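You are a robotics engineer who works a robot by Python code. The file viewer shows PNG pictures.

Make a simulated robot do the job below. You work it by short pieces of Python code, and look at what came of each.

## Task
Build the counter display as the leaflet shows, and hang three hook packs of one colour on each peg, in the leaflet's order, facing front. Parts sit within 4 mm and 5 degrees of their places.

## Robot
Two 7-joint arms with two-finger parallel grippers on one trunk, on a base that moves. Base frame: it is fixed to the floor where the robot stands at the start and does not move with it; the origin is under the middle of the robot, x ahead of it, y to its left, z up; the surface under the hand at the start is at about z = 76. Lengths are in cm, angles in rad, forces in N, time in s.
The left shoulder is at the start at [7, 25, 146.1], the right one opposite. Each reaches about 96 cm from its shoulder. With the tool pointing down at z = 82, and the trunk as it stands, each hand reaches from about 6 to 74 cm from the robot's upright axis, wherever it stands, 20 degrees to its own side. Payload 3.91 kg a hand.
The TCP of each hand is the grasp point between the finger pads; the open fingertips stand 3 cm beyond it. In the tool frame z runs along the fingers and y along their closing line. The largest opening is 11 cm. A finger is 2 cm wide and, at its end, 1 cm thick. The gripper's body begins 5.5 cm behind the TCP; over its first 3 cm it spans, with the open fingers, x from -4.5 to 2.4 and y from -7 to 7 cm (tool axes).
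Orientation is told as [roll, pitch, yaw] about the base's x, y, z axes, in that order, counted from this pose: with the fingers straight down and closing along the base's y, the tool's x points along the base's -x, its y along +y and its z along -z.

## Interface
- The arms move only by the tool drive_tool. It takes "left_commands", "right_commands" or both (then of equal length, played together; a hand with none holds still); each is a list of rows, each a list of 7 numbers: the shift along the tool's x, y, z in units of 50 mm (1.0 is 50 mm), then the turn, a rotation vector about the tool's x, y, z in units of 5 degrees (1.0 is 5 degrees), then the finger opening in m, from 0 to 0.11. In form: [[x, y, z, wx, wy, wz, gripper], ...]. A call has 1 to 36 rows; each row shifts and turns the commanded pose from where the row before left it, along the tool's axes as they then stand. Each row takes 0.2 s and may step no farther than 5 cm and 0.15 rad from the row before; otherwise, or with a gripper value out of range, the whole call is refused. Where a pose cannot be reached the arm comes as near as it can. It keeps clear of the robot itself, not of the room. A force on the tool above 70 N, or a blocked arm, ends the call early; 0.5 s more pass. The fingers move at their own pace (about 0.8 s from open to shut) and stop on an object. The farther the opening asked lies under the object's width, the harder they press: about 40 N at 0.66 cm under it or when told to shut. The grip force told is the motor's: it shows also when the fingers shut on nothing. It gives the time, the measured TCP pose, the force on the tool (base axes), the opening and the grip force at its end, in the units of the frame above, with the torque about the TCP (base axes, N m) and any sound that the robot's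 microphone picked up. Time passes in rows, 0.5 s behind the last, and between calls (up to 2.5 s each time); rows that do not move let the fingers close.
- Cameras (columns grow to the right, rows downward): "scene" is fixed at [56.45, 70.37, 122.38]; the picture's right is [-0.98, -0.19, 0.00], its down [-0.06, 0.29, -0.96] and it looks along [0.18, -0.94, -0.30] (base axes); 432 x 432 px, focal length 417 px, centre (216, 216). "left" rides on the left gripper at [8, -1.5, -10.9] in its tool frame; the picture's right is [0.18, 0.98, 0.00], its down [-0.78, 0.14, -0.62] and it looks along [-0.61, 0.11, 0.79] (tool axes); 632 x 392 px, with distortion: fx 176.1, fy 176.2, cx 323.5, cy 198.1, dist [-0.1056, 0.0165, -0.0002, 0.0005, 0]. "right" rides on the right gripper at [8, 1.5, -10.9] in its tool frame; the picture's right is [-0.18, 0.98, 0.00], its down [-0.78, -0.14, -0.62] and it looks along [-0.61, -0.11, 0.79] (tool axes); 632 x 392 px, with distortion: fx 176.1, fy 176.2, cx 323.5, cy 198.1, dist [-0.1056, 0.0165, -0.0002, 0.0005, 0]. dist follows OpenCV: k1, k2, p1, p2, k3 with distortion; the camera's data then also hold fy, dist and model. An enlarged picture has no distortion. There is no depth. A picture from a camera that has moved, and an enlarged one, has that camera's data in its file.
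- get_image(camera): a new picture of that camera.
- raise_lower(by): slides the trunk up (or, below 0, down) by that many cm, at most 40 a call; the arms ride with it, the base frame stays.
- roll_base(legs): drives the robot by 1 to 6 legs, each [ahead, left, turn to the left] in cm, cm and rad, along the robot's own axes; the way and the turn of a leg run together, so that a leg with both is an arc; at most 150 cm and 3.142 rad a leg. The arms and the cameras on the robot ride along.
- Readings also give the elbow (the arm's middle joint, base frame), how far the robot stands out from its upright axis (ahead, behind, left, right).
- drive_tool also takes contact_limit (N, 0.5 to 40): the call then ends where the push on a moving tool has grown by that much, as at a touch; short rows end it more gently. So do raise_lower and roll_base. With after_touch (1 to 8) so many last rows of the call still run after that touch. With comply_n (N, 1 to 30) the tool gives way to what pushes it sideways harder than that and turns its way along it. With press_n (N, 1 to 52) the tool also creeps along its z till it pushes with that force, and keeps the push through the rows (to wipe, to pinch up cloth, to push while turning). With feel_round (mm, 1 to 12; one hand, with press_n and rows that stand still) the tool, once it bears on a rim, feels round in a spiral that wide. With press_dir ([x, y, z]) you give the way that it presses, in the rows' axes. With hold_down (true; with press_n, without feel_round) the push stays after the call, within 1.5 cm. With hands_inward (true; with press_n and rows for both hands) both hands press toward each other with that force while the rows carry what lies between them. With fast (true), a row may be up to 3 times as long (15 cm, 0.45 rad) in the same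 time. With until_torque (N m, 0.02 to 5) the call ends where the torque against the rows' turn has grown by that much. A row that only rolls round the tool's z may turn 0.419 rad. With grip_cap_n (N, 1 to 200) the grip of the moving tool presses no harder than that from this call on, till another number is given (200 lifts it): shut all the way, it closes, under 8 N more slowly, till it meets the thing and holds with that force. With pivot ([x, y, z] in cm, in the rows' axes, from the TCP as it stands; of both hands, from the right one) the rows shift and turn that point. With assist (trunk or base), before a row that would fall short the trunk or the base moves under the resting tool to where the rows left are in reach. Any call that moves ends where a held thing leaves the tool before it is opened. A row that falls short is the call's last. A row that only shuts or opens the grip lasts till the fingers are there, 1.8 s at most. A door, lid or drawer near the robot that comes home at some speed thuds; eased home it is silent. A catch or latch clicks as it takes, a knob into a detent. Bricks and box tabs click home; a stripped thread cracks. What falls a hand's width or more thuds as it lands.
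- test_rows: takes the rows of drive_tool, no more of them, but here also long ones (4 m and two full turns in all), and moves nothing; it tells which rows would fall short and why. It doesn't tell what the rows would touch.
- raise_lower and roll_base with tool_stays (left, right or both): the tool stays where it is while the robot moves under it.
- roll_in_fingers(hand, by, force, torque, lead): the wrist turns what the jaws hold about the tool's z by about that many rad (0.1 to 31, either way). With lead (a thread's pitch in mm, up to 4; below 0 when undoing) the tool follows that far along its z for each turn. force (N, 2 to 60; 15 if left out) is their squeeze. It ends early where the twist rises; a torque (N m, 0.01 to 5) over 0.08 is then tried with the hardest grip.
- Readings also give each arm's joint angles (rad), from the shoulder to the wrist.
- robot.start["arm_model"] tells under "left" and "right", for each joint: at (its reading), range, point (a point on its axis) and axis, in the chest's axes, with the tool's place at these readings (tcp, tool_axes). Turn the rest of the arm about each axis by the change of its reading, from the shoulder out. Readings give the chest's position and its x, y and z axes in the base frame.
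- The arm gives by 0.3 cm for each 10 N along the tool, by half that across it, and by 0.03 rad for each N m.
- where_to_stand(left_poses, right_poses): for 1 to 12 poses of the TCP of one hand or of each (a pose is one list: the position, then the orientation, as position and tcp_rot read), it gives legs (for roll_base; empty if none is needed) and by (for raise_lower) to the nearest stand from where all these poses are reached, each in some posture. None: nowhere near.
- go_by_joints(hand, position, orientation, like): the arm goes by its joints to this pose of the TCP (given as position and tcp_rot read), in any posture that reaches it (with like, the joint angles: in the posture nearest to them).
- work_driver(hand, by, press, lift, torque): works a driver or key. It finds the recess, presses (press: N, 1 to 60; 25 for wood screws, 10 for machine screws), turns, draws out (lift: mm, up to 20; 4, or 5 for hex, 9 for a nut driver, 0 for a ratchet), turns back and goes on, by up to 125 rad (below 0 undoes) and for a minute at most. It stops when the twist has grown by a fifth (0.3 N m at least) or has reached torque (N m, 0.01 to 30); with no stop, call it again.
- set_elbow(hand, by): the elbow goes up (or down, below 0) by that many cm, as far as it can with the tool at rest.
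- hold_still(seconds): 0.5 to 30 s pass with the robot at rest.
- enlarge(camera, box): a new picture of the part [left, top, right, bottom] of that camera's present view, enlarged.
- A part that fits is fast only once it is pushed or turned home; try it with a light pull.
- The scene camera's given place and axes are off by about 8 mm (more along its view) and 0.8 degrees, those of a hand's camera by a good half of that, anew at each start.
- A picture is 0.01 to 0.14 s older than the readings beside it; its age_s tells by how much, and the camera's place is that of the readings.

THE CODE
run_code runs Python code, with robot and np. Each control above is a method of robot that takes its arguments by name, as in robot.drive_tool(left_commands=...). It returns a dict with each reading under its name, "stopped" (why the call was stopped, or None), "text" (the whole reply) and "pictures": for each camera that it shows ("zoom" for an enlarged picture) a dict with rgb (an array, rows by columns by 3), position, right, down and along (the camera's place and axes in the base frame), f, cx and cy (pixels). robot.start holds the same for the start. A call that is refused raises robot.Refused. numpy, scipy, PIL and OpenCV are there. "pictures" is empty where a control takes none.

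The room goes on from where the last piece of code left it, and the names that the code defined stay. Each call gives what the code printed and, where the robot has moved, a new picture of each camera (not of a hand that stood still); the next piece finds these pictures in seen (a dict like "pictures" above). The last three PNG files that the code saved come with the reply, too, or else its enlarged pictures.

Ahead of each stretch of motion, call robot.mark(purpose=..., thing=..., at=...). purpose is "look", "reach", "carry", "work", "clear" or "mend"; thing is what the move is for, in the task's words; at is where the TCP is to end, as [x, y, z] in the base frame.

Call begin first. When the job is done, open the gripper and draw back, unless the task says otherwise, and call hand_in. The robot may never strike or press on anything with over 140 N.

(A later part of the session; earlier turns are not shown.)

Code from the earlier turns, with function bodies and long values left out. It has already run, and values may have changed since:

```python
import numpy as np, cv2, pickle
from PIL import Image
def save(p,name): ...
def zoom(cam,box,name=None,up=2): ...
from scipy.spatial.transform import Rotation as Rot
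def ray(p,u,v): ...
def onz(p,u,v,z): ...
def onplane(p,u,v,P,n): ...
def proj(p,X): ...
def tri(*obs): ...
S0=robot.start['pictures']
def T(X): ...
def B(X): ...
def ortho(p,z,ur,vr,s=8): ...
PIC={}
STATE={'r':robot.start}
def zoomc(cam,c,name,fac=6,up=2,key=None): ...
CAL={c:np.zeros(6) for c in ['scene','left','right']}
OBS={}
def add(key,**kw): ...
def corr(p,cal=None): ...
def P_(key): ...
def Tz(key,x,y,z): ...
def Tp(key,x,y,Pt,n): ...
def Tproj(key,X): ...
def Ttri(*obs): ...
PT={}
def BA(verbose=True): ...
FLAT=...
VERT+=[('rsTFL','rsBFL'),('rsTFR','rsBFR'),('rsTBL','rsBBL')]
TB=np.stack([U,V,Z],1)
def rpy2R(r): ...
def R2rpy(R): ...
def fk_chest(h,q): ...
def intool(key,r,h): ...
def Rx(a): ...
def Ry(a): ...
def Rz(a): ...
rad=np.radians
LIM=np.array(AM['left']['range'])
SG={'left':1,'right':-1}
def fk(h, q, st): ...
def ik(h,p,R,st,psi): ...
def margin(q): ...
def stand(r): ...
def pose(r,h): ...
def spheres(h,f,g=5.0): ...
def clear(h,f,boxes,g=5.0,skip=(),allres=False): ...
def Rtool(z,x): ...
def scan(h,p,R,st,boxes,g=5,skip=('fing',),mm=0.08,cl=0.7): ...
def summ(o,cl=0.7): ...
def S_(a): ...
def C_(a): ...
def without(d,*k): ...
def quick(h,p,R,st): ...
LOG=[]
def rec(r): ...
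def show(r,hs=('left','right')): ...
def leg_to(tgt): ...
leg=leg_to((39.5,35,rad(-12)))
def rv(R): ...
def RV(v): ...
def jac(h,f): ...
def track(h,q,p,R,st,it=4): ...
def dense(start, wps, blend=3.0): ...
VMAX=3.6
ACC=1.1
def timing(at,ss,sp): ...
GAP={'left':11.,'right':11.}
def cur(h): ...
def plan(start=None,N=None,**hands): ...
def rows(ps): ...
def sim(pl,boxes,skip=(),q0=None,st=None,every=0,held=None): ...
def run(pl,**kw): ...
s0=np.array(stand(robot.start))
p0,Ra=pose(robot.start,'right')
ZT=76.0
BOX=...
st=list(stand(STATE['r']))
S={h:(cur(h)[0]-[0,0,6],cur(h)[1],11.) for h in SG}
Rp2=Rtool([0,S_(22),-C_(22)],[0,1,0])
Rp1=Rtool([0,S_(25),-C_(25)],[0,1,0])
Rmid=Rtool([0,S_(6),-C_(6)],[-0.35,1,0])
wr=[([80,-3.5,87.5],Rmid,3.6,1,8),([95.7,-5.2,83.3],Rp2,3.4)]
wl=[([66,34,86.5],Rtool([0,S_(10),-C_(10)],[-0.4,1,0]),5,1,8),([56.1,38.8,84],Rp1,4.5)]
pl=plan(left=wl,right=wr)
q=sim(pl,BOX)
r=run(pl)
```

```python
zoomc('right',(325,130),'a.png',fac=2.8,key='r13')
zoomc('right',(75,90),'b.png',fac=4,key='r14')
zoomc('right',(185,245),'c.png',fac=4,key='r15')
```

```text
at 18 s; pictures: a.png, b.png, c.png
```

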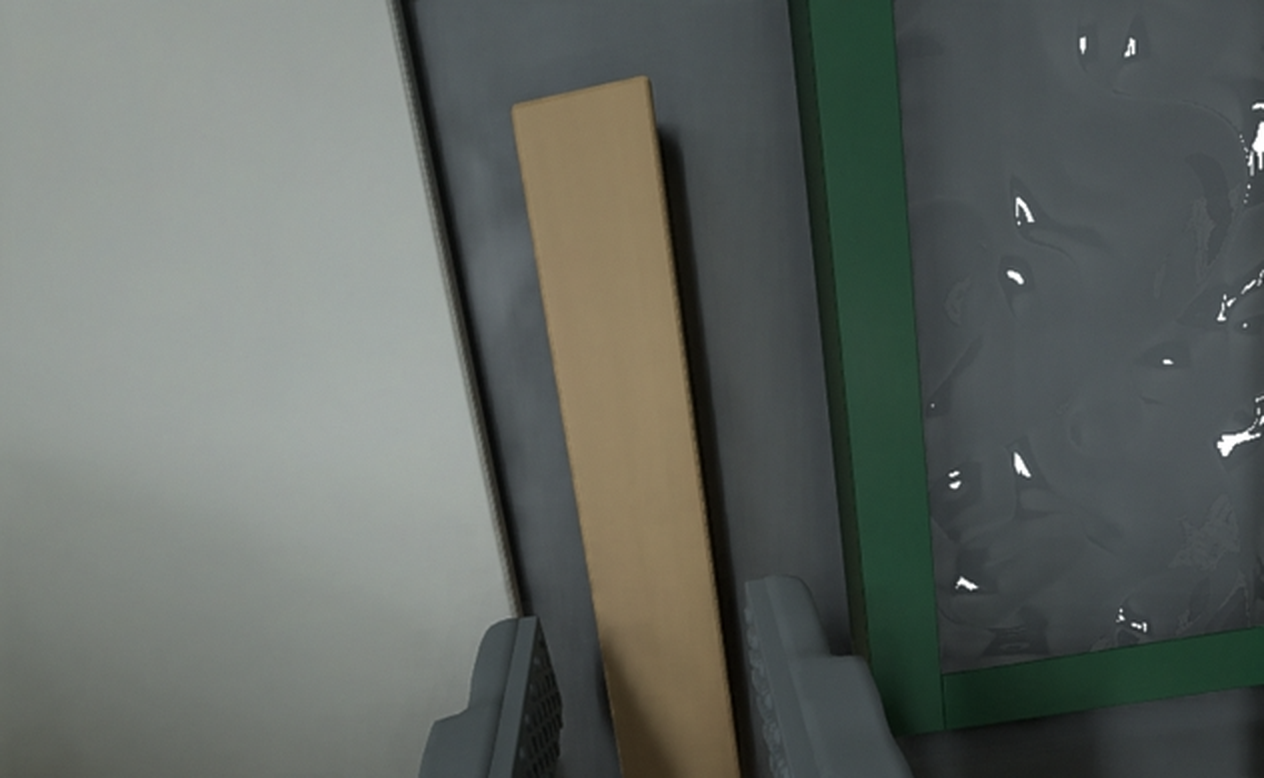

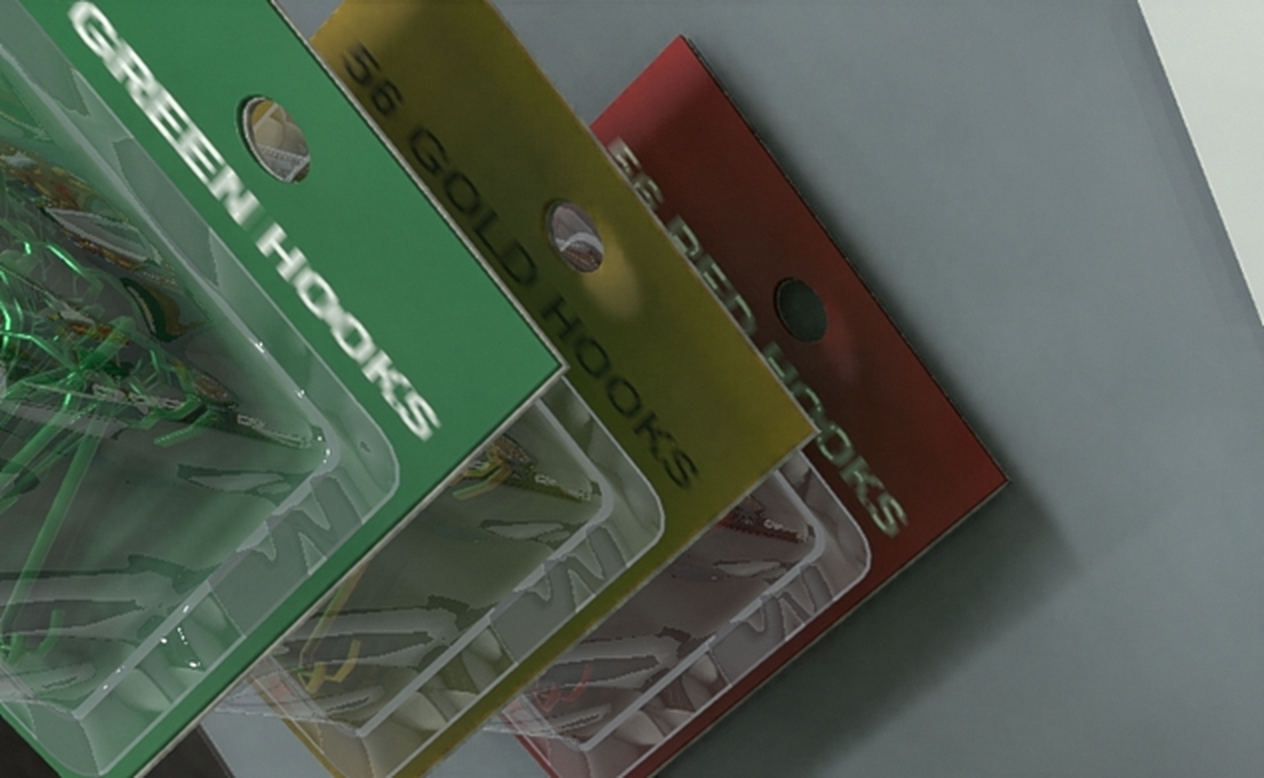

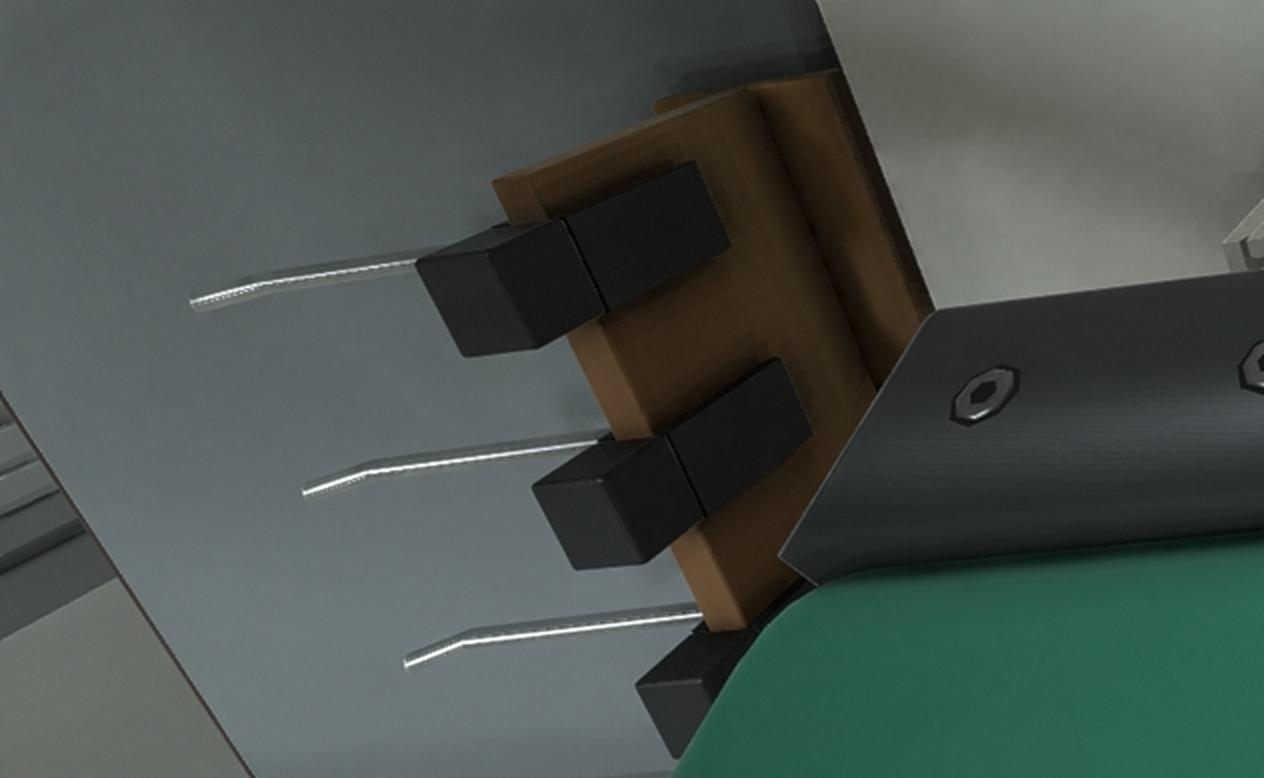

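```python
from collections import defaultdict
from scipy.sparse import lil_matrix
STN={}
def sid(p): return (p['cam'],)+tuple(np.round(p['position'],2))
def corr(p,cal=None,stn=None):
    c=(cal or CAL)[p['cam']]; s=(STN if stn is None else stn).get(sid(p))
    M=np.stack([p['right'],p['down'],p['along']],1).astype(float)
    u_,_,vt=np.linalg.svd(M); M=u_@vt
    if s is not None: c=c+s
    q=dict(p); q['position']=np.array(p['position'],float)+M@c[3:]
    M=M@RV(c[:3]); q['right'],q['down'],q['along']=M[:,0],M[:,1],M[:,2]
    return q
SSIG=np.array([.001,.001,.001,.04,.04,.04])
def BA(verbose=True):
    d=defaultdict(list)
    for (k,n),xy in OBS.items(): d[n].append((k,)+tuple(xy))
    names=[n for n in d if len({sid(PIC[o[0]]) for o in d[n]})>1]
    X0=np.array([PT[n] if n in PT else Ttri(*d[n])[0] for n in names]); idx={n:i for i,n in enumerate(names)}
    keys=sorted({o[0] for n in names for o in d[n]})
    byk={k:([idx[n] for (kk,n) in OBS if kk==k and n in idx],np.array([OBS[(kk,n)] for (kk,n) in OBS if kk==k and n in idx],float),[n for (kk,n) in OBS if kk==k and n in idx]) for k in keys}
    cams=['scene','left','right']; sts=sorted({sid(PIC[k]) for k in keys if PIC[k]['cam']!='scene'}); o1=18; o2=18+6*len(sts)
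    x=np.r_[np.concatenate([CAL[c] for c in cams]),np.concatenate([STN.get(s,np.zeros(6)) for s in sts]),X0.ravel()]
    for it in range(8):
        Rw=[];Jw=[];det=[]; X=x[o2:].reshape(-1,3)
        cal={c:x[6*i:6*i+6] for i,c in enumerate(cams)}; stn={s:x[o1+6*i:o1+6*i+6] for i,s in enumerate(sts)}
        for k in keys:
            pp=PIC[k]; ii,xy,nn=byk[k]; Xb=B(X[ii]); p=corr(pp,cal,stn); y0=proj(p,Xb)*p['up']; e=y0-xy
            sig=np.hypot(1.3,0.015*p['f']*p['up']/np.abs((Xb-p['position'])@p['along'])); z=np.linalg.norm(e,axis=1)/sig
            w=1/sig/np.sqrt(np.maximum(1,z/2)); det+=list(zip([k]*len(nn),nn,e,z))
            J=np.zeros((len(ii),2,len(x))); ci=cams.index(pp['cam'])
            for j in range(6):
                c2=dict(cal); c2[pp['cam']]=cal[pp['cam']]+np.eye(6)[j]*1e-5
                g=(proj(corr(pp,c2,stn),Xb)*p['up']-y0)/1e-5; J[:,:,6*ci+j]=g
                if pp['cam']!='scene': J[:,:,o1+6*sts.index(sid(pp))+j]=g
            for j in range(3):
                g=(proj(p,Xb+TB[:,j]*1e-4)*p['up']-y0)/1e-4
                for a,i in enumerate(ii): J[a,:,o2+3*i+j]=g[a]
            Rw.append((e*w[:,None]).ravel()); Jw.append((J*w[:,None,None]).reshape(-1,len(x)))
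        def lin(co,s,tgt=0.):
            J=np.zeros(len(x))
            for i,a in co: J[i]+=a
            Jw.append(J[None]/s); Rw.append(np.array([(J@x-tgt)/s]))
        for i,c in enumerate(cams):
            for j in range(6): lin([(6*i+j,1)],(1 if c=='scene' else .6)*[.01,.01,.01,.5,.5,.8][j])
        for i in range(len(sts)):
            for j in range(6): lin([(o1+6*i+j,1)],SSIG[j])
        for g in FLAT:
            g=[idx[n] for n in g if n in idx]
            for a in (g if len(g)>1 else []): lin([(o2+3*a+2,1)]+[(o2+3*b+2,-1/len(g)) for b in g],.02)
        for a,b in VERT:
            if a in idx and b in idx:
                for j in (0,1): lin([(o2+3*idx[a]+j,1),(o2+3*idx[b]+j,-1)],.02)
        J=np.vstack(Jw); rr=np.concatenate(Rw); H=J.T@J; dx=np.linalg.solve(H,J.T@rr); x=x-dx
        if np.abs(dx).max()<1e-4: break
    for i,c in enumerate(cams): CAL[c]=x[6*i:6*i+6].copy()
    for i,s in enumerate(sts): STN[s]=x[o1+6*i:o1+6*i+6].copy()
    for n,X in zip(names,x[o2:].reshape(-1,3)): PT[n]=X
    sd=np.sqrt(np.diag(np.linalg.inv(H)))
    if verbose:
        print('rms',np.sqrt(np.mean(rr**2)).round(2))
        for i,c in enumerate(cams): print(c,np.degrees(CAL[c][:3]),CAL[c][3:],'sd',np.degrees(sd[6*i:6*i+3]),sd[6*i+3:6*i+6])
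        for s in sts[-99:]: print(' st',s[0],np.array(s[1:]),np.degrees(STN[s][:3]),STN[s][3:]) if verbose==2 else 0
        for k,n,e,z in det:
            if z>3: print('  outlier',k,n,e,round(z,1))
    return {n:sd[o2+3*i:o2+3*i+3] for n,i in idx.items()}
add('l13',o1sTF=(497,338),o1sTB=(713,392),o1eTF=(429,573),o1eTB=(646,627))
add('l14',o1TFL=(281,62),o1TBL=(380,103),B1FL=(467,295),B1FR=(369,623),B1BL=(924,449),B1BR=(797,736),B3FR=(296,640),EBL=(1107,684))
add('s3',B1FR=(181,225)); add('s9',B1FL=(773,753)); add('s6',r7FL=(406,494)); add('s1',o2TFL=(735,195),o2TBL=(672,172))
add('l15',lsTFL=(443,526),lsTBL=(584,538),lsTBR=(520,651),lsTFR=(382,643),lsBFL=(187,355),lsBFR=(140,454),D3FR=(661,422),D2FR=(806,500),D1FR=(977,594),D2FL=(974,258),D1FL=(1169,333),r7FR=(1016,247),r7FL=(1033,215))
add('r13',o2TFL=(512,105),o2TBL=(649,75))
add('r14',A1BR=(563,366),A1H=(275,138),A2BR=(814,431),A3BR=(1007,482),A3BL=(684,35)); add('r2',A2BR=(215,650),A3BR=(190,589))
add('r15',p1FL=(415,260),p1BL=(489,251),p1BR=(538,349),p1FR=(464,357),p2FL=(532,485),p2BL=(601,479),p2BR=(644,565),p2FR=(575,570),p3FL=(636,685))
FLAT[3]+=['o2TFL','o2TBL']; FLAT[5]+=['A3BR']; VERT+=[('lsTFL','lsBFL'),('lsTFR','lsBFR')]
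sd=BA(2)
def pp(*pre):
    for n in PT:
        if n.startswith(pre): print(n,PT[n],sd.get(n))
pp('o1','o2','rsT','lsT','A3','tb')
```

```text
rms 2.07
scene [0.26 0.03 0.13] [-1.04  0.33  0.63] sd [0.03 0.05 0.03] [0.13 0.21 0.11]
left [ 0.12  0.51 -0.38] [0.19 0.31 0.54] sd [0.05 0.05 0.05] [0.05 0.1  0.19]
right [-0.2  -0.25  0.09] [-0.29 -0.03  0.38] sd [0.08 0.08 0.06] [0.06 0.11 0.19]
 st left [ 42.11  -3.05 111.84] [0.05 0.01 0.16] [ 0.07 -0.01  0.08]
 st left [68.58  0.67 97.12] [ 0.04  0.06 -0.36] [-0.03  0.06 -0.15]
 st left [ 77.4  -29.87 111.69] [-0.08 -0.06  0.19] [-0.04 -0.04  0.07]
 st right [ 35.4  -43.78 112.07] [ 0.02 -0.03 -0.09] [-0.03  0.01 -0.  ]
 st right [ 77.02 -59.52  96.63] [-0.03  0.02  0.09] [ 0.03 -0.01  0.01]
  outlier l1 rsTFL [-3.39 -2.69] 3.1
  outlier l13 o1sTF [-188.76  338.87] 212.6
  outlier l13 o1sTB [-192.36  315.38] 203.9
  outlier l13 o1eTF [-155.   323.5] 199.4
  outlier l13 o1eTB [-162.63  297.26] 189.7
  outlier l14 o1TFL [-160.74  183.6 ] 169.5
  outlier l14 o1TBL [-161.63  167.29] 162.1
  outlier l14 B1FL [ 4.65 -0.9 ] 3.2
  outlier l14 B1BR [ 1.85 -7.3 ] 5.3
  outlier l14 B3FR [  4.13 -17.83] 13.2
  outlier l15 lsTFR [-0.45 -5.05] 3.4
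  outlier r1 rsTFR [ 1.5  -4.98] 3.5
  outlier r1 rsTFL [ 3.32 -4.13] 3.6
  outlier r1 rsTBL [-1.49  4.81] 3.5
  outlier s10 o2sTF [-0.34  5.06] 3.6
  outlier s3 o1TBL [-4.67 -0.27] 3.1
  outlier s3 o1sTB [-4.64  1.32] 3.3
  outlier s3 o1eTF [-3.16  3.02] 3.0
  outlier s3 o1eTB [-4.53  2.16] 3.5
  outlier s3 B1FR [4.61 2.43] 3.6
rsTBL [91.63 -8.26 81.27] [0.05 0.05 0.22]
rsTFL [88.25 -8.25 81.29] [0.05 0.05 0.22]
rsTFR [ 88.26 -11.15  81.3 ] [0.05 0.05 0.22]
rsTBR [ 91.65 -11.14  81.3 ] [0.05 0.05 0.22]
o1TBL [57.57 51.78 77.71] [0.07 0.08 0.22]
o1TFL [55.09 51.75 77.71] [0.06 0.08 0.22]
o1BFL [55.04 51.67 75.84] [0.06 0.08 0.22]
o1sTF [55.11 34.67 77.69] [0.05 0.07 0.22]
o1sTB [57.65 34.67 77.68] [0.06 0.07 0.22]
o1sBF [55.07 34.62 75.84] [0.05 0.07 0.22]
o1eTF [55.12 31.85 77.69] [0.05 0.07 0.22]
o1eBF [55.05 31.8  75.83] [0.05 0.07 0.22]
o1eTB [57.7  31.84 77.68] [0.05 0.07 0.22]
A3FL [58.8  11.99 75.78] [0.04 0.06 0.22]
A3FR [60.91  5.27 75.8 ] [0.04 0.06 0.22]
A3BL [70.43 15.62 75.8 ] [0.05 0.06 0.22]
tbFR [ 53.63 -24.7   75.84] [0.09 0.11 0.22]
lsTFR [88.17 23.81 81.3 ] [0.05 0.05 0.22]
lsTFL [88.15 26.65 81.28] [0.06 0.05 0.22]
lsTBL [91.61 26.65 81.28] [0.06 0.06 0.22]
lsTBR [91.6  23.79 81.29] [0.06 0.05 0.22]
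o2sTF [ 94.74 -11.34  77.71] [0.06 0.07 0.22]
o2sTB [ 97.23 -11.49  77.69] [0.07 0.08 0.22]
o2TFL [94.91  5.79 77.69] [0.06 0.06 0.22]
o2TBL [97.43  5.75 77.69] [0.06 0.06 0.22]
A3BR [72.5   8.91 75.82] [0.05 0.06 0.22]
at 18 s; pictures: none, as the robot has not moved
```

```python
for k in [k for k in OBS if k[0] in('l13','l14') and k[1].startswith('o1')]:
    OBS[(k[0],'n'+k[1])]=OBS.pop(k)
OBS.pop(('l14','B3FR'))
sd=BA(2)
pp('o1','o2','rsT','lsT','A3','tb','B')
zt=PT['o1sTF'][2]
for k in OBS:
    if k[1].startswith('no1'): print(k,Tz(k[0],*OBS[k],zt))
zoomc('scene',(195,330),'a.png',fac=3.5,key='s11')
a=np.asarray(S0['scene']['rgb']).astype(np.uint8); b=np.asarray(seen['scene']['rgb']).astype(np.uint8)
Image.fromarray(np.vstack([a[190:,:330],b[190:,:330]])).resize((990,1452),Image.LANCZOS).save('b.png')
print(STATE['r']['text'])
```

```text
rms 0.61
scene [ 0.08 -0.23  0.06] [-0.34 -0.13  0.54] sd [0.03 0.05 0.03] [0.13 0.21 0.11]
left [ 0.08  0.69 -0.36] [0.04 0.1  0.42] sd [0.05 0.05 0.05] [0.05 0.1  0.19]
right [-0.16 -0.09 -0.12] [-0.45 -0.02  0.3 ] sd [0.08 0.08 0.06] [0.06 0.11 0.19]
 st left [ 42.11  -3.05 111.84] [ 0.05  0.   -0.02] [-0.   -0.05  0.04]
 st left [68.58  0.67 97.12] [-0.01  0.03 -0.04] [-0.   -0.01 -0.  ]
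 st left [ 77.4  -29.87 111.69] [-0.03 -0.02  0.04] [ 0.01  0.06 -0.03]
 st right [ 35.4  -43.78 112.07] [ 0.02 -0.01 -0.02] [ 0.01 -0.01  0.01]
 st right [ 77.02 -59.52  96.63] [-0.03  0.01  0.02] [-0.02  0.01 -0.  ]
  outlier r1 rsTFR [ 1.29 -5.01] 3.5
  outlier r1 rsTFL [ 3.14 -4.08] 3.5
  outlier r1 rsTBL [-2.07  4.99] 3.7
rsTBL [91.52 -8.26 81.35] [0.05 0.05 0.22]
rsTFL [88.14 -8.26 81.37] [0.05 0.05 0.22]
rsTFR [ 88.16 -11.15  81.38] [0.05 0.05 0.22]
rsTBR [ 91.55 -11.13  81.38] [0.05 0.05 0.22]
o1TBL [57.33 51.4  77.84] [0.06 0.08 0.22]
o1TFL [54.87 51.36 77.84] [0.06 0.08 0.22]
o1BFL [54.85 51.33 75.96] [0.06 0.08 0.22]
o1sTF [54.92 34.29 77.85] [0.05 0.07 0.22]
o1sTB [57.43 34.3  77.85] [0.05 0.07 0.22]
o1sBF [54.91 34.3  75.97] [0.05 0.07 0.22]
o1eTF [54.93 31.48 77.86] [0.05 0.07 0.22]
o1eBF [54.9  31.49 75.95] [0.05 0.07 0.22]
o1eTB [57.48 31.48 77.86] [0.05 0.07 0.22]
B3FR [62.11 44.19 75.97] [0.06 0.07 0.22]
A3FL [58.66 11.79 75.95] [0.04 0.06 0.22]
A3FR [60.79  5.12 75.97] [0.04 0.06 0.22]
A3BL [70.25 15.47 75.96] [0.05 0.06 0.22]
tbFR [ 53.63 -24.81  75.96] [0.09 0.11 0.22]
lsTFR [87.94 23.8  81.38] [0.05 0.05 0.22]
lsTFL [87.92 26.65 81.36] [0.06 0.05 0.22]
lsTBL [91.38 26.66 81.36] [0.06 0.05 0.22]
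lsTBR [91.38 23.79 81.37] [0.06 0.05 0.22]
o2sTF [ 94.6  -11.25  77.86] [0.06 0.07 0.22]
o2sTB [ 97.08 -11.37  77.83] [0.07 0.08 0.22]
B1BR [74.35 43.54 80.58] [0.06 0.06 0.22]
B1BL [74.68 50.47 80.59] [0.07 0.07 0.22]
B2BL [74.67 50.49 78.27] [0.07 0.07 0.22]
B3BL [74.67 50.51 75.96] [0.07 0.07 0.22]
B1FL [62.52 51.08 80.56] [0.07 0.07 0.22]
B1FR [62.18 44.15 80.55] [0.07 0.07 0.22]
o2TFL [94.7   5.83 77.83] [0.06 0.06 0.22]
o2TBL [97.22  5.81 77.83] [0.06 0.06 0.22]
A3BR [72.35  8.8  75.98] [0.05 0.06 0.22]
('l13', 'no1sTF') [56.48 39.2  77.85]
('l13', 'no1sTB') [59.01 38.99 77.85]
('l13', 'no1eTF') [56.17 36.41 77.85]
('l13', 'no1eTB') [58.78 36.15 77.85]
('l14', 'no1TFL') [58.06 56.18 77.85]
('l14', 'no1TBL') [60.57 55.98 77.85]
t: 18.1
left_position: [68.21, -2.36, 83.89]
left_tcp_rot: [0.001, 0.433, -2.209]
left_contact_force: [-0.6, 0.0, -0.1]
left_torque: [-0.01, 0.0, 0.01]
left_finger_gap: 4.65
left_grip_force: 0.0
left_joint angles: [0.29, 0.353, -1.621, 1.929, 0.394, -1.981, 0.302]
left_elbow: [92.17, 14.56, 103.48]
right_position: [73.65, -61.35, 83.39]
right_tcp_rot: [0.0, 0.384, -2.209]
right_contact_force: [0.2, 0.7, 0.3]
right_torque: [0.01, 0.03, -0.01]
right_finger_gap: 3.48
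right_grip_force: 0.0
right_joint angles: [0.579, -0.105, 0.499, 0.955, -0.024, -1.653, 0.998]
right_elbow: [55.47, -32.88, 107.51]
left joints allow a turn about the tool's z of: [4.014, -2.793]
right joints allow a turn about the tool's z of: [2.269, -4.363]
trunk travel left (down, up): [-83.6, 10.4]
robot x, y, heading: [52.48, 4.09, -0.867]
stands out: [70.6, 29.0, 43.1, 39.2]
chest position: [52.75, 3.86, 140.03]
chest axes: [[0.647, -0.7625, -0.0029], [0.7625, 0.647, 0.0002], [0.0017, -0.0023, 1.0]]
at 18 s; pictures: a.png, b.png
```

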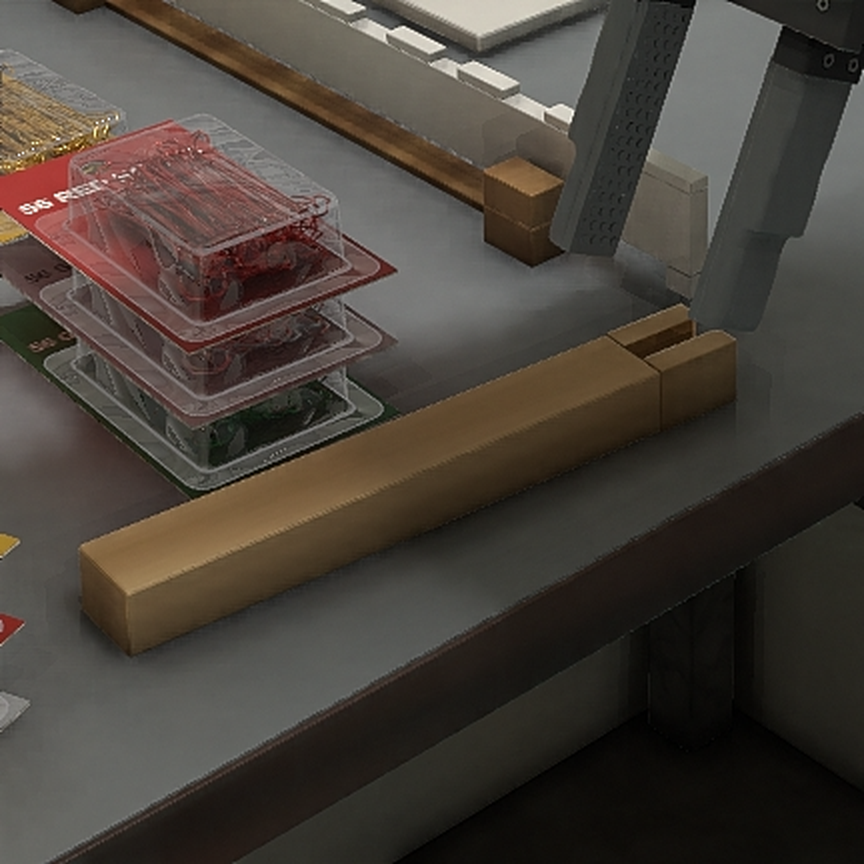

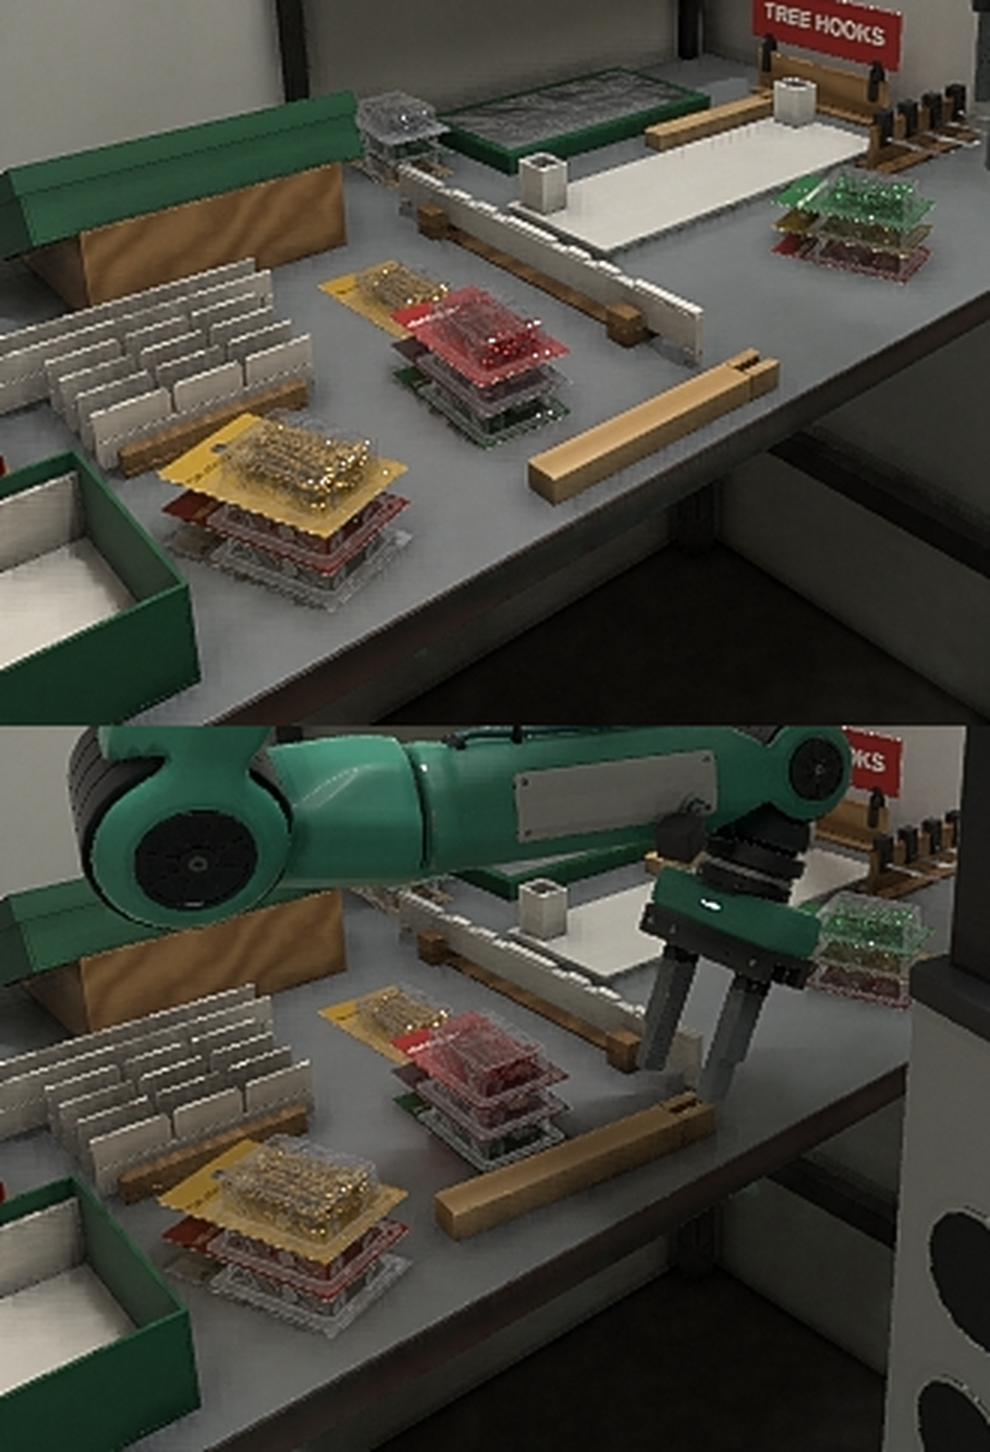

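```python
def toolcam(key,r=None):
    p=PIC[key]; h=p['cam']; q=corr(p,None,{}); 
    r=r or min([l for l in LOG if h+'_position' in l],key=lambda l:np.linalg.norm(np.array(l[h+'_position'])+rpy2R(l[h+'_tcp_rot'])@[8,-1.5*SG[h],-10.9]-p['position']))
    R=rpy2R(r[h+'_tcp_rot']); q['position']=R.T@(q['position']-np.array(r[h+'_position']))
    for a in ['right','down','along']: q[a]=R.T@q[a]
    return q
def Hp(key,x,y,P,n): q=toolcam(key); return onplane(q,x/q['up'],y/q['up'],P,np.array(n,float))
def Hproj(key,X): q=toolcam(key); return proj(q,X)*q['up']
print([Hp('r13',*xy,[1,0,0],[1,0,0]) for xy in [(537,617),(746,581),(482,640),(470,706),(433,721),(828,655),(864,657)]])
print([Hp('l13',*xy,[1,0,0],[1,0,0]) for xy in [(245,147),(775,238),(72,288),(3,291),(930,420),(997,447)]])
print([Hp('r13',*xy,[0,0,3],[0,0,1]) for xy in [(537,617),(746,581)]],[Hp('l13',*xy,[0,0,3],[0,0,1]) for xy in [(245,147),(775,238),(720,420)]])
print([Tz('r13',*xy,77.85) for xy in [(512,105),(649,75),(620,777),(738,777)]],[Tz('r13',*xy,76.85) for xy in [(390,0),(512,612)]])
add('s11',no1TBL=(79,549),no1TFL=(128,595),no1sTF=(660,370),no1sTB=(608,337),no1eTF=(737,336))
FLAT[3]+=['no1TBL','no1TFL','no1sTF','no1sTB','no1eTF']
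sd=BA(); pp('no1')
```

```text
[array([ 1.  , -1.75,  3.17]), array([1.  , 1.98, 3.24]), array([ 1.  , -2.69,  2.65]), array([ 1.  , -2.6 ,  0.58]), array([ 1.  , -3.16,  0.31]), array([1.  , 2.9 , 0.48]), array([1.  , 3.38, 0.28])]
[array([ 1.  , -2.39,  2.68]), array([1.  , 2.25, 2.69]), array([ 1.  , -3.3 ,  0.03]), array([ 1.  , -3.74, -0.15]), array([1.  , 3.15, 0.12]), array([ 1.  ,  3.63, -0.11])]
[array([ 1.09, -1.71,  3.  ]), array([1.12, 1.97, 3.  ])] [array([ 0.84, -2.41,  3.  ]), array([0.85, 2.34, 3.  ]), array([-1.16,  2.37,  3.  ])]
[array([94.71,  5.81, 77.85]), array([97.23,  5.8 , 77.85]), array([94.56, -7.09, 77.85]), array([97.14, -7.46, 77.85])] [array([92.66,  8.3 , 76.85]), array([92.68, -3.23, 76.85])]
rms 0.62
scene [ 0.06 -0.23  0.06] [-0.35 -0.15  0.54] sd [0.03 0.05 0.03] [0.12 0.21 0.11]
left [ 0.09  0.69 -0.36] [0.02 0.1  0.42] sd [0.05 0.05 0.05] [0.05 0.1  0.19]
right [-0.16 -0.09 -0.12] [-0.45 -0.03  0.32] sd [0.08 0.07 0.06] [0.06 0.11 0.19]
  outlier r1 rsTFR [ 1.32 -4.97] 3.5
  outlier r1 rsTFL [ 3.16 -4.03] 3.5
  outlier r1 rsTBL [-2.04  5.06] 3.7
  outlier s11 no1eTF [1.22 4.47] 3.3
no1sTF [56.47 39.21 77.83] [0.05 0.06 0.22]
no1sTB [58.98 39.   77.81] [0.05 0.06 0.22]
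no1eTF [56.16 36.41 77.84] [0.05 0.06 0.22]
no1TFL [58.02 56.24 77.81] [0.07 0.08 0.22]
no1TBL [60.54 56.05 77.8 ] [0.07 0.08 0.22]
at 18 s; pictures: none, as the robot has not moved
```

```python
zoomc('right',(330,215),'a.png',fac=2.5,key='r16')
zoomc('left',(322,222),'b.png',fac=2.4,key='l16')
zoomc('right',(328,185),'c.png',fac=6,key='r17')
```

```text
at 18 s; pictures: a.png, b.png, c.png
```

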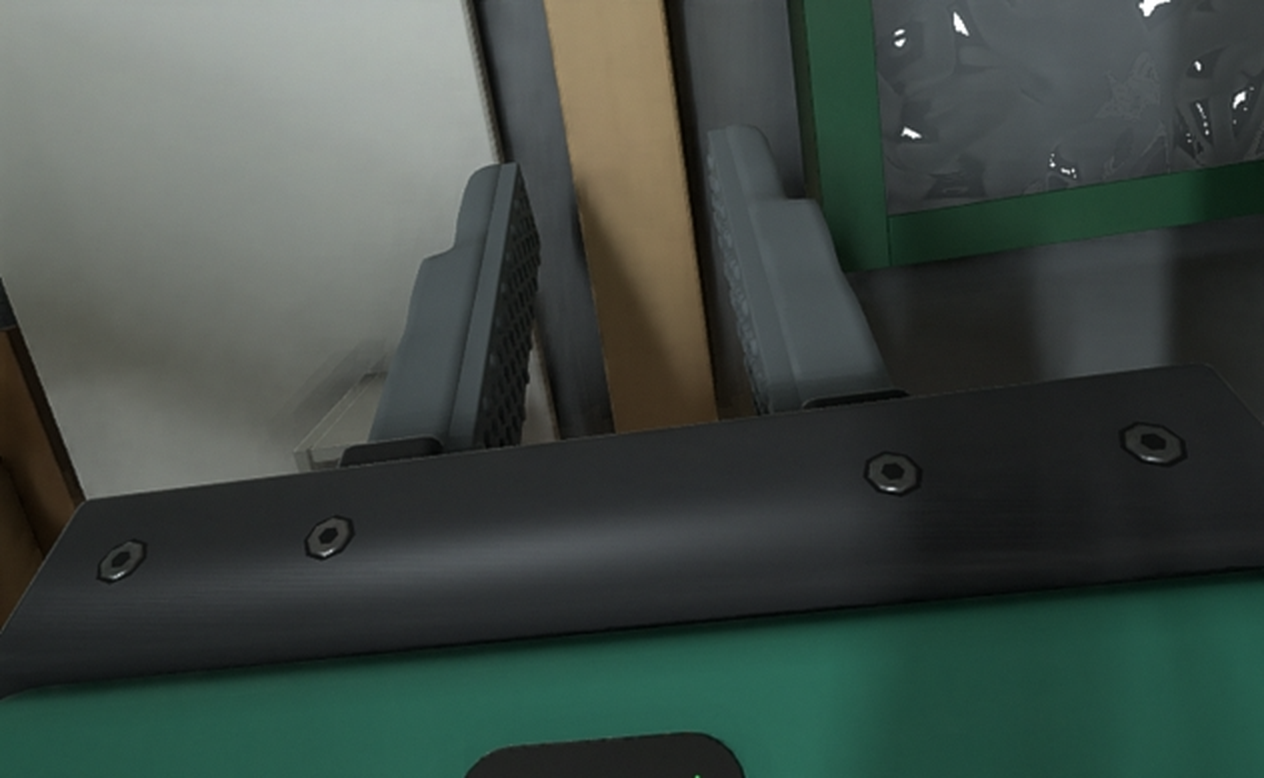

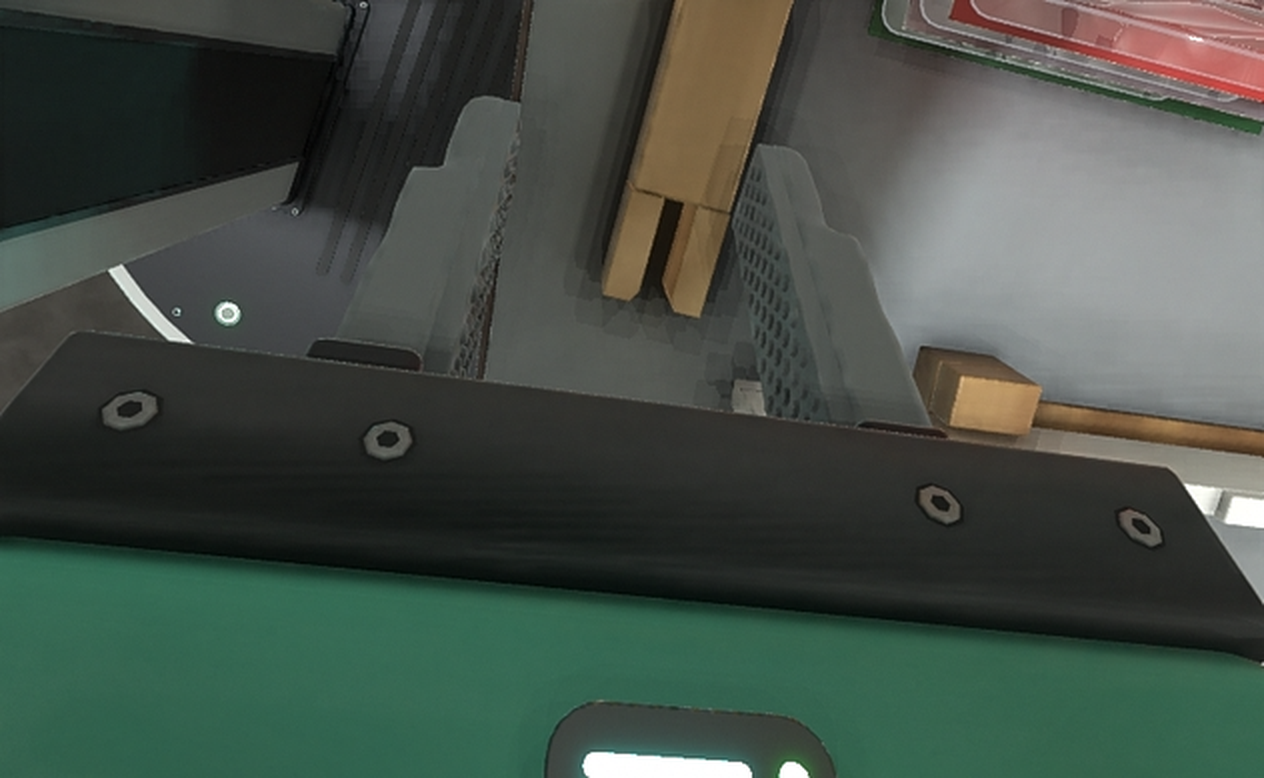

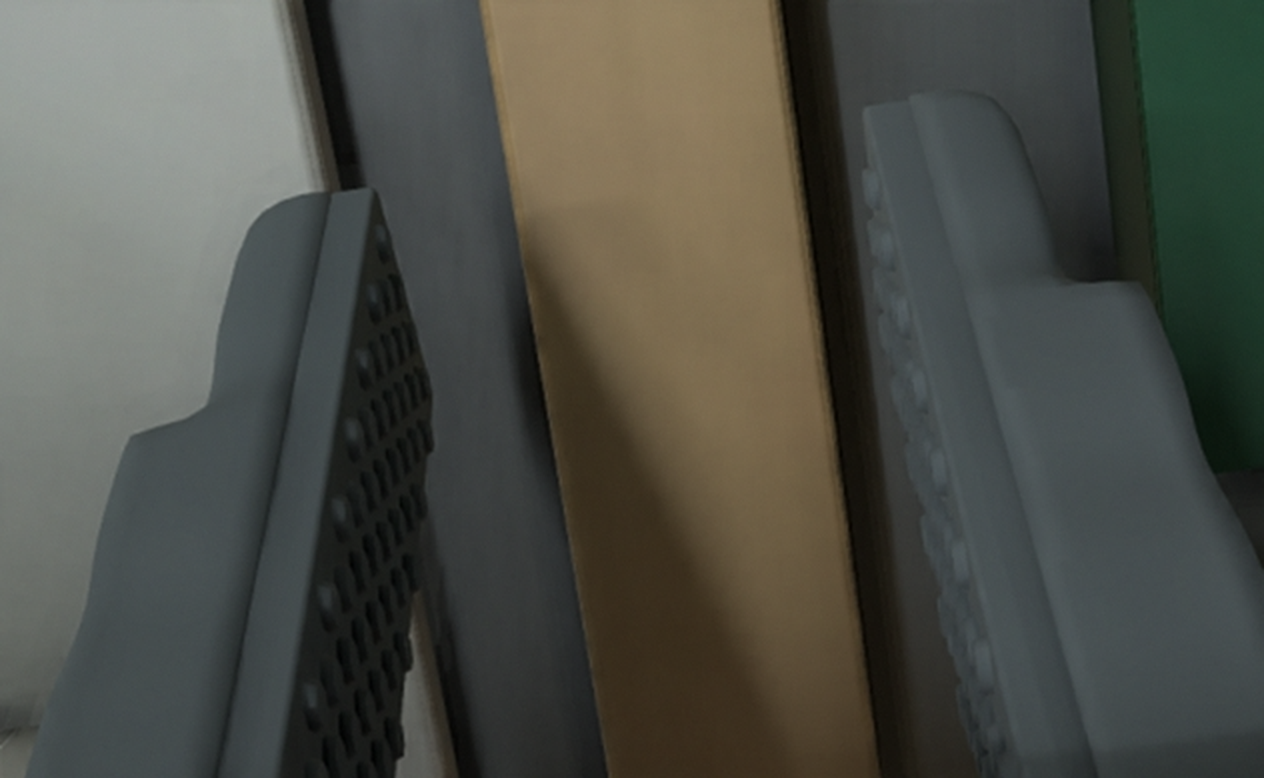

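```python
import inspect
HOBS=[('r16',0,-1,0,(122,560)),('r16',1,-1,0,(329,537)),('r16',1,1,0,(893,473)),('r16',0,1,0,(1153,443)),('r16',2,-1,0,(84,500)),('r16',2,1,0,(1208,364)),
('l16',0,-1,0,(129,410)),('l16',1,-1,0,(388,440)),('l16',1,1,0,(939,504)),('l16',0,1,0,(1140,527)),('l16',2,-1,0,(71,331)),('l16',2,1,0,(1171,467)),
('r17',3,-1,3.48,(372,187)),('r17',3,1,3.48,(864,108)),('l13',3,-1,4.65,(245,147)),('l13',3,1,4.65,(775,238)),('r1',3,-1,10.99,(425,91)),('r2',3,1,10.99,(388,172))]
HP=np.array([[2.3,4.6,-6.3],[2.3,2.6,-6.3],[2.3,5.5,-5.5],[1,0.05,3.]])
NOM={}
for h in SG:
    # nominal camera in tool axes, averaged over the pictures so far
    Ms=[];Ps=[]
    for k in ({'left':['l0','l5','l12'],'right':['r0','r5','r12']}[h]):
        p=PIC[k]; r=min([l for l in LOG if h+'_position' in l],key=lambda l:np.linalg.norm(np.array(l[h+'_position'])+rpy2R(l[h+'_tcp_rot'])@[8,-1.5*SG[h],-10.9]-p['position']))
        R=rpy2R(r[h+'_tcp_rot']); Ms.append(R.T@np.stack([p['right'],p['down'],p['along']],1)); Ps.append(R.T@(p['position']-np.array(r[h+'_position'])))
    print(h,np.round(Ps,3),[np.degrees(rv(M@Ms[0].T)) for M in Ms]); NOM[h]=(np.mean(Ps,0),np.mean(Ms,0))
def toolcam(key,cal=None):
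    p=dict(PIC[key]); P0,M=NOM[p['cam']]; p['position']=P0; p['right'],p['down'],p['along']=M.T
    return corr(p,cal,{})
def hres(cal,hp):
    o=[]
    for k,i,s,g,xy in HOBS:
        X=hp[i].copy(); X[1]=s*(X[1]+g/2); o.append((proj(toolcam(k,cal),X)[0]*PIC[k]['up']-xy)/(1.5 if i<2 else 3.))
    o.append((hp[3]-[0.98,0.05,2.95])/0.08)
    return np.concatenate(o)
def BA(verbose=True):
    global HP
    d=defaultdict(list)
    for (k,n),xy in OBS.items(): d[n].append((k,)+tuple(xy))
    names=[n for n in d if len({sid(PIC[o[0]]) for o in d[n]})>1]
    X0=np.array([PT[n] if n in PT else Ttri(*d[n])[0] for n in names]); idx={n:i for i,n in enumerate(names)}
    keys=sorted({o[0] for n in names for o in d[n]})
    byk={k:([idx[n] for (kk,n) in OBS if kk==k and n in idx],np.array([OBS[(kk,n)] for (kk,n) in OBS if kk==k and n in idx],float),[n for (kk,n) in OBS if kk==k and n in idx]) for k in keys}
    cams=['scene','left','right']; sts=sorted({sid(PIC[k]) for k in keys if PIC[k]['cam']!='scene'}); o1=30; o2=30+6*len(sts)
    x=np.r_[np.concatenate([CAL[c] for c in cams]),HP.ravel(),np.concatenate([STN.get(s,np.zeros(6)) for s in sts]),X0.ravel()]
    def hr(x): return hres({c:x[6*i:6*i+6] for i,c in enumerate(cams)},x[18:30].reshape(4,3))
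    for it in range(10):
        Rw=[];Jw=[];det=[]; X=x[o2:].reshape(-1,3)
        cal={c:x[6*i:6*i+6] for i,c in enumerate(cams)}; stn={s:x[o1+6*i:o1+6*i+6] for i,s in enumerate(sts)}
        for k in keys:
            pp=PIC[k]; ii,xy,nn=byk[k]; Xb=B(X[ii]); p=corr(pp,cal,stn); y0=proj(p,Xb)*p['up']; e=y0-xy
            sig=np.hypot(1.3,0.015*p['f']*p['up']/np.abs((Xb-p['position'])@p['along'])); z=np.linalg.norm(e,axis=1)/sig
            w=1/sig/np.sqrt(np.maximum(1,z/2))/np.maximum(1,z/8); det+=list(zip([k]*len(nn),nn,e,z))
            J=np.zeros((len(ii),2,len(x))); ci=cams.index(pp['cam'])
            for j in range(6):
                c2=dict(cal); c2[pp['cam']]=cal[pp['cam']]+np.eye(6)[j]*1e-5
                g=(proj(corr(pp,c2,stn),Xb)*p['up']-y0)/1e-5; J[:,:,6*ci+j]=g
                if pp['cam']!='scene': J[:,:,o1+6*sts.index(sid(pp))+j]=g
            for j in range(3):
                g=(proj(p,Xb+TB[:,j]*1e-4)*p['up']-y0)/1e-4
                for a,i in enumerate(ii): J[a,:,o2+3*i+j]=g[a]
            Rw.append((e*w[:,None]).ravel()); Jw.append((J*w[:,None,None]).reshape(-1,len(x)))
        h0=hr(x); J=np.zeros((len(h0),len(x)))
        for j in range(6,30): x2=x.copy(); x2[j]+=1e-5; J[:,j]=(hr(x2)-h0)/1e-5
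        Rw.append(h0); Jw.append(J)
        def lin(co,s,tgt=0.):
            J=np.zeros(len(x))
            for i,a in co: J[i]+=a
            Jw.append(J[None]/s); Rw.append(np.array([(J@x-tgt)/s]))
        for i,c in enumerate(cams):
            for j in range(6): lin([(6*i+j,1)],(1 if c=='scene' else .6)*[.01,.01,.01,.5,.5,.8][j])
        for i in range(len(sts)):
            for j in range(6): lin([(o1+6*i+j,1)],SSIG[j])
        for g in FLAT:
            g=[idx[n] for n in g if n in idx]
            for a in (g if len(g)>1 else []): lin([(o2+3*a+2,1)]+[(o2+3*b+2,-1/len(g)) for b in g],.02)
        for a,b in VERT:
            if a in idx and b in idx:
                for j in (0,1): lin([(o2+3*idx[a]+j,1),(o2+3*idx[b]+j,-1)],.02)
        J=np.vstack(Jw); rr=np.concatenate(Rw); H=J.T@J; dx=np.linalg.solve(H,J.T@rr); x=x-dx
        if np.abs(dx).max()<1e-4: break
    for i,c in enumerate(cams): CAL[c]=x[6*i:6*i+6].copy()
    HP=x[18:30].reshape(4,3).copy()
    for i,s in enumerate(sts): STN[s]=x[o1+6*i:o1+6*i+6].copy()
    for n,X in zip(names,x[o2:].reshape(-1,3)): PT[n]=X
    sd=np.sqrt(np.diag(np.linalg.inv(H)))
    if verbose:
        print('rms',np.sqrt(np.mean(rr**2)).round(2),'hand',np.sqrt(np.mean(h0**2)).round(2))
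        for i,c in enumerate(cams): print(c,np.degrees(CAL[c][:3]),CAL[c][3:],'sd',np.degrees(sd[6*i:6*i+3]),sd[6*i+3:6*i+6])
        if verbose==2:
            print(HP,h0)
            for s in sts: print(' st',s[0],np.array(s[1:]),np.degrees(STN[s][:3]),STN[s][3:])
        for k,n,e,z in det:
            if z>3.6: print('  outlier',k,n,e,round(z,1))
    return {n:sd[o2+3*i:o2+3*i+3] for n,i in idx.items()}
sd=BA(2); pp('no1','o2','rsT','lsT','A3','tb')
print([Tz('r13',*xy,PT['o2TFL'][2]) for xy in [(512,105),(649,75),(620,777),(738,777)]])
```

```text
left [[  7.9   -1.48 -10.82]
 [  8.07  -1.54 -10.69]
 [  7.96  -1.5  -10.9 ]] [array([-0., -0.,  0.]), array([-0.06, -0.06, -0.06]), array([0.04, 0.09, 0.06])]
right [[  7.95   1.44 -11.1 ]
 [  7.93   1.5  -11.01]
 [  8.18   1.62 -10.97]] [array([-0., -0.,  0.]), array([ 0.04, -0.08, -0.13]), array([ 0.02, -0.04, -0.01])]
rms 0.62 hand 0.52
scene [ 0.06 -0.19  0.07] [-0.43 -0.17  0.49] sd [0.03 0.04 0.03] [0.09 0.1  0.1 ]
left [ 0.09  0.69 -0.31] [0.06 0.1  0.38] sd [0.05 0.04 0.04] [0.02 0.05 0.08]
right [-0.18 -0.11 -0.08] [-0.47 -0.03  0.34] sd [0.07 0.06 0.05] [0.02 0.05 0.08]
[[ 2.21  4.61 -6.29]
 [ 2.22  2.52 -6.3 ]
 [ 2.1   5.57 -5.39]
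 [ 0.92  0.07  2.97]] [-0.09 -0.34  0.23 -0.37 -0.21  0.07  0.05  0.33  0.01  0.19  0.18 -0.27  0.08 -0.43 -0.24 -0.04  0.22  0.34 -0.1   0.46  0.28 -0.63 -0.14  0.89
  1.09  0.01 -0.97 -0.08 -0.75 -0.57  1.79  0.03 -0.34 -0.26 -0.31  0.89 -0.7   0.22  0.24]
 st left [ 42.11  -3.05 111.84] [ 0.03  0.   -0.03] [-0.03 -0.04  0.06]
 st left [68.58  0.67 97.12] [ 0.01  0.01 -0.06] [-0.02 -0.02 -0.  ]
 st left [ 77.4  -29.87 111.69] [-0.04 -0.04  0.03] [-0.01  0.07 -0.01]
 st right [ 35.4  -43.78 112.07] [ 0.04  0.02 -0.04] [ 0.03 -0.02 -0.02]
 st right [ 77.02 -59.52  96.63] [-0.03 -0.    0.01] [-0.01  0.02 -0.03]
  outlier r1 rsTBL [-2.17  5.38] 4.0
rsTBL [91.5  -8.27 81.35] [0.04 0.04 0.1 ]
rsTFL [88.11 -8.26 81.36] [0.04 0.04 0.1 ]
rsTFR [ 88.13 -11.15  81.38] [0.04 0.04 0.1 ]
rsTBR [ 91.52 -11.13  81.37] [0.05 0.04 0.1 ]
A3FL [58.65 11.8  75.95] [0.04 0.04 0.1 ]
A3FR [60.78  5.12 75.96] [0.03 0.03 0.1 ]
A3BL [70.25 15.47 75.96] [0.04 0.03 0.1 ]
tbFR [ 53.61 -24.79  75.96] [0.09 0.11 0.1 ]
lsTFR [87.94 23.81 81.38] [0.04 0.04 0.1 ]
lsTFL [87.92 26.66 81.36] [0.04 0.04 0.1 ]
lsTBL [91.38 26.67 81.36] [0.04 0.04 0.1 ]
lsTBR [91.38 23.8  81.37] [0.04 0.04 0.1 ]
o2sTF [ 94.58 -11.27  77.84] [0.06 0.07 0.1 ]
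o2sTB [ 97.06 -11.39  77.82] [0.06 0.07 0.1 ]
o2TFL [94.69  5.81 77.82] [0.04 0.04 0.1 ]
o2TBL [97.21  5.79 77.81] [0.04 0.04 0.1 ]
A3BR [72.34  8.8  75.97] [0.04 0.04 0.1 ]
no1sTF [56.48 39.23 77.84] [0.04 0.04 0.1 ]
no1sTB [58.99 39.02 77.82] [0.04 0.04 0.1 ]
no1eTF [56.17 36.44 77.84] [0.04 0.04 0.1 ]
no1TFL [58.05 56.28 77.82] [0.05 0.05 0.1 ]
no1TBL [60.56 56.09 77.81] [0.05 0.05 0.1 ]
[array([94.69,  5.81, 77.82]), array([97.22,  5.79, 77.82]), array([94.53, -7.11, 77.82]), array([97.11, -7.48, 77.82])]
at 18 s; pictures: none, as the robot has not moved
```

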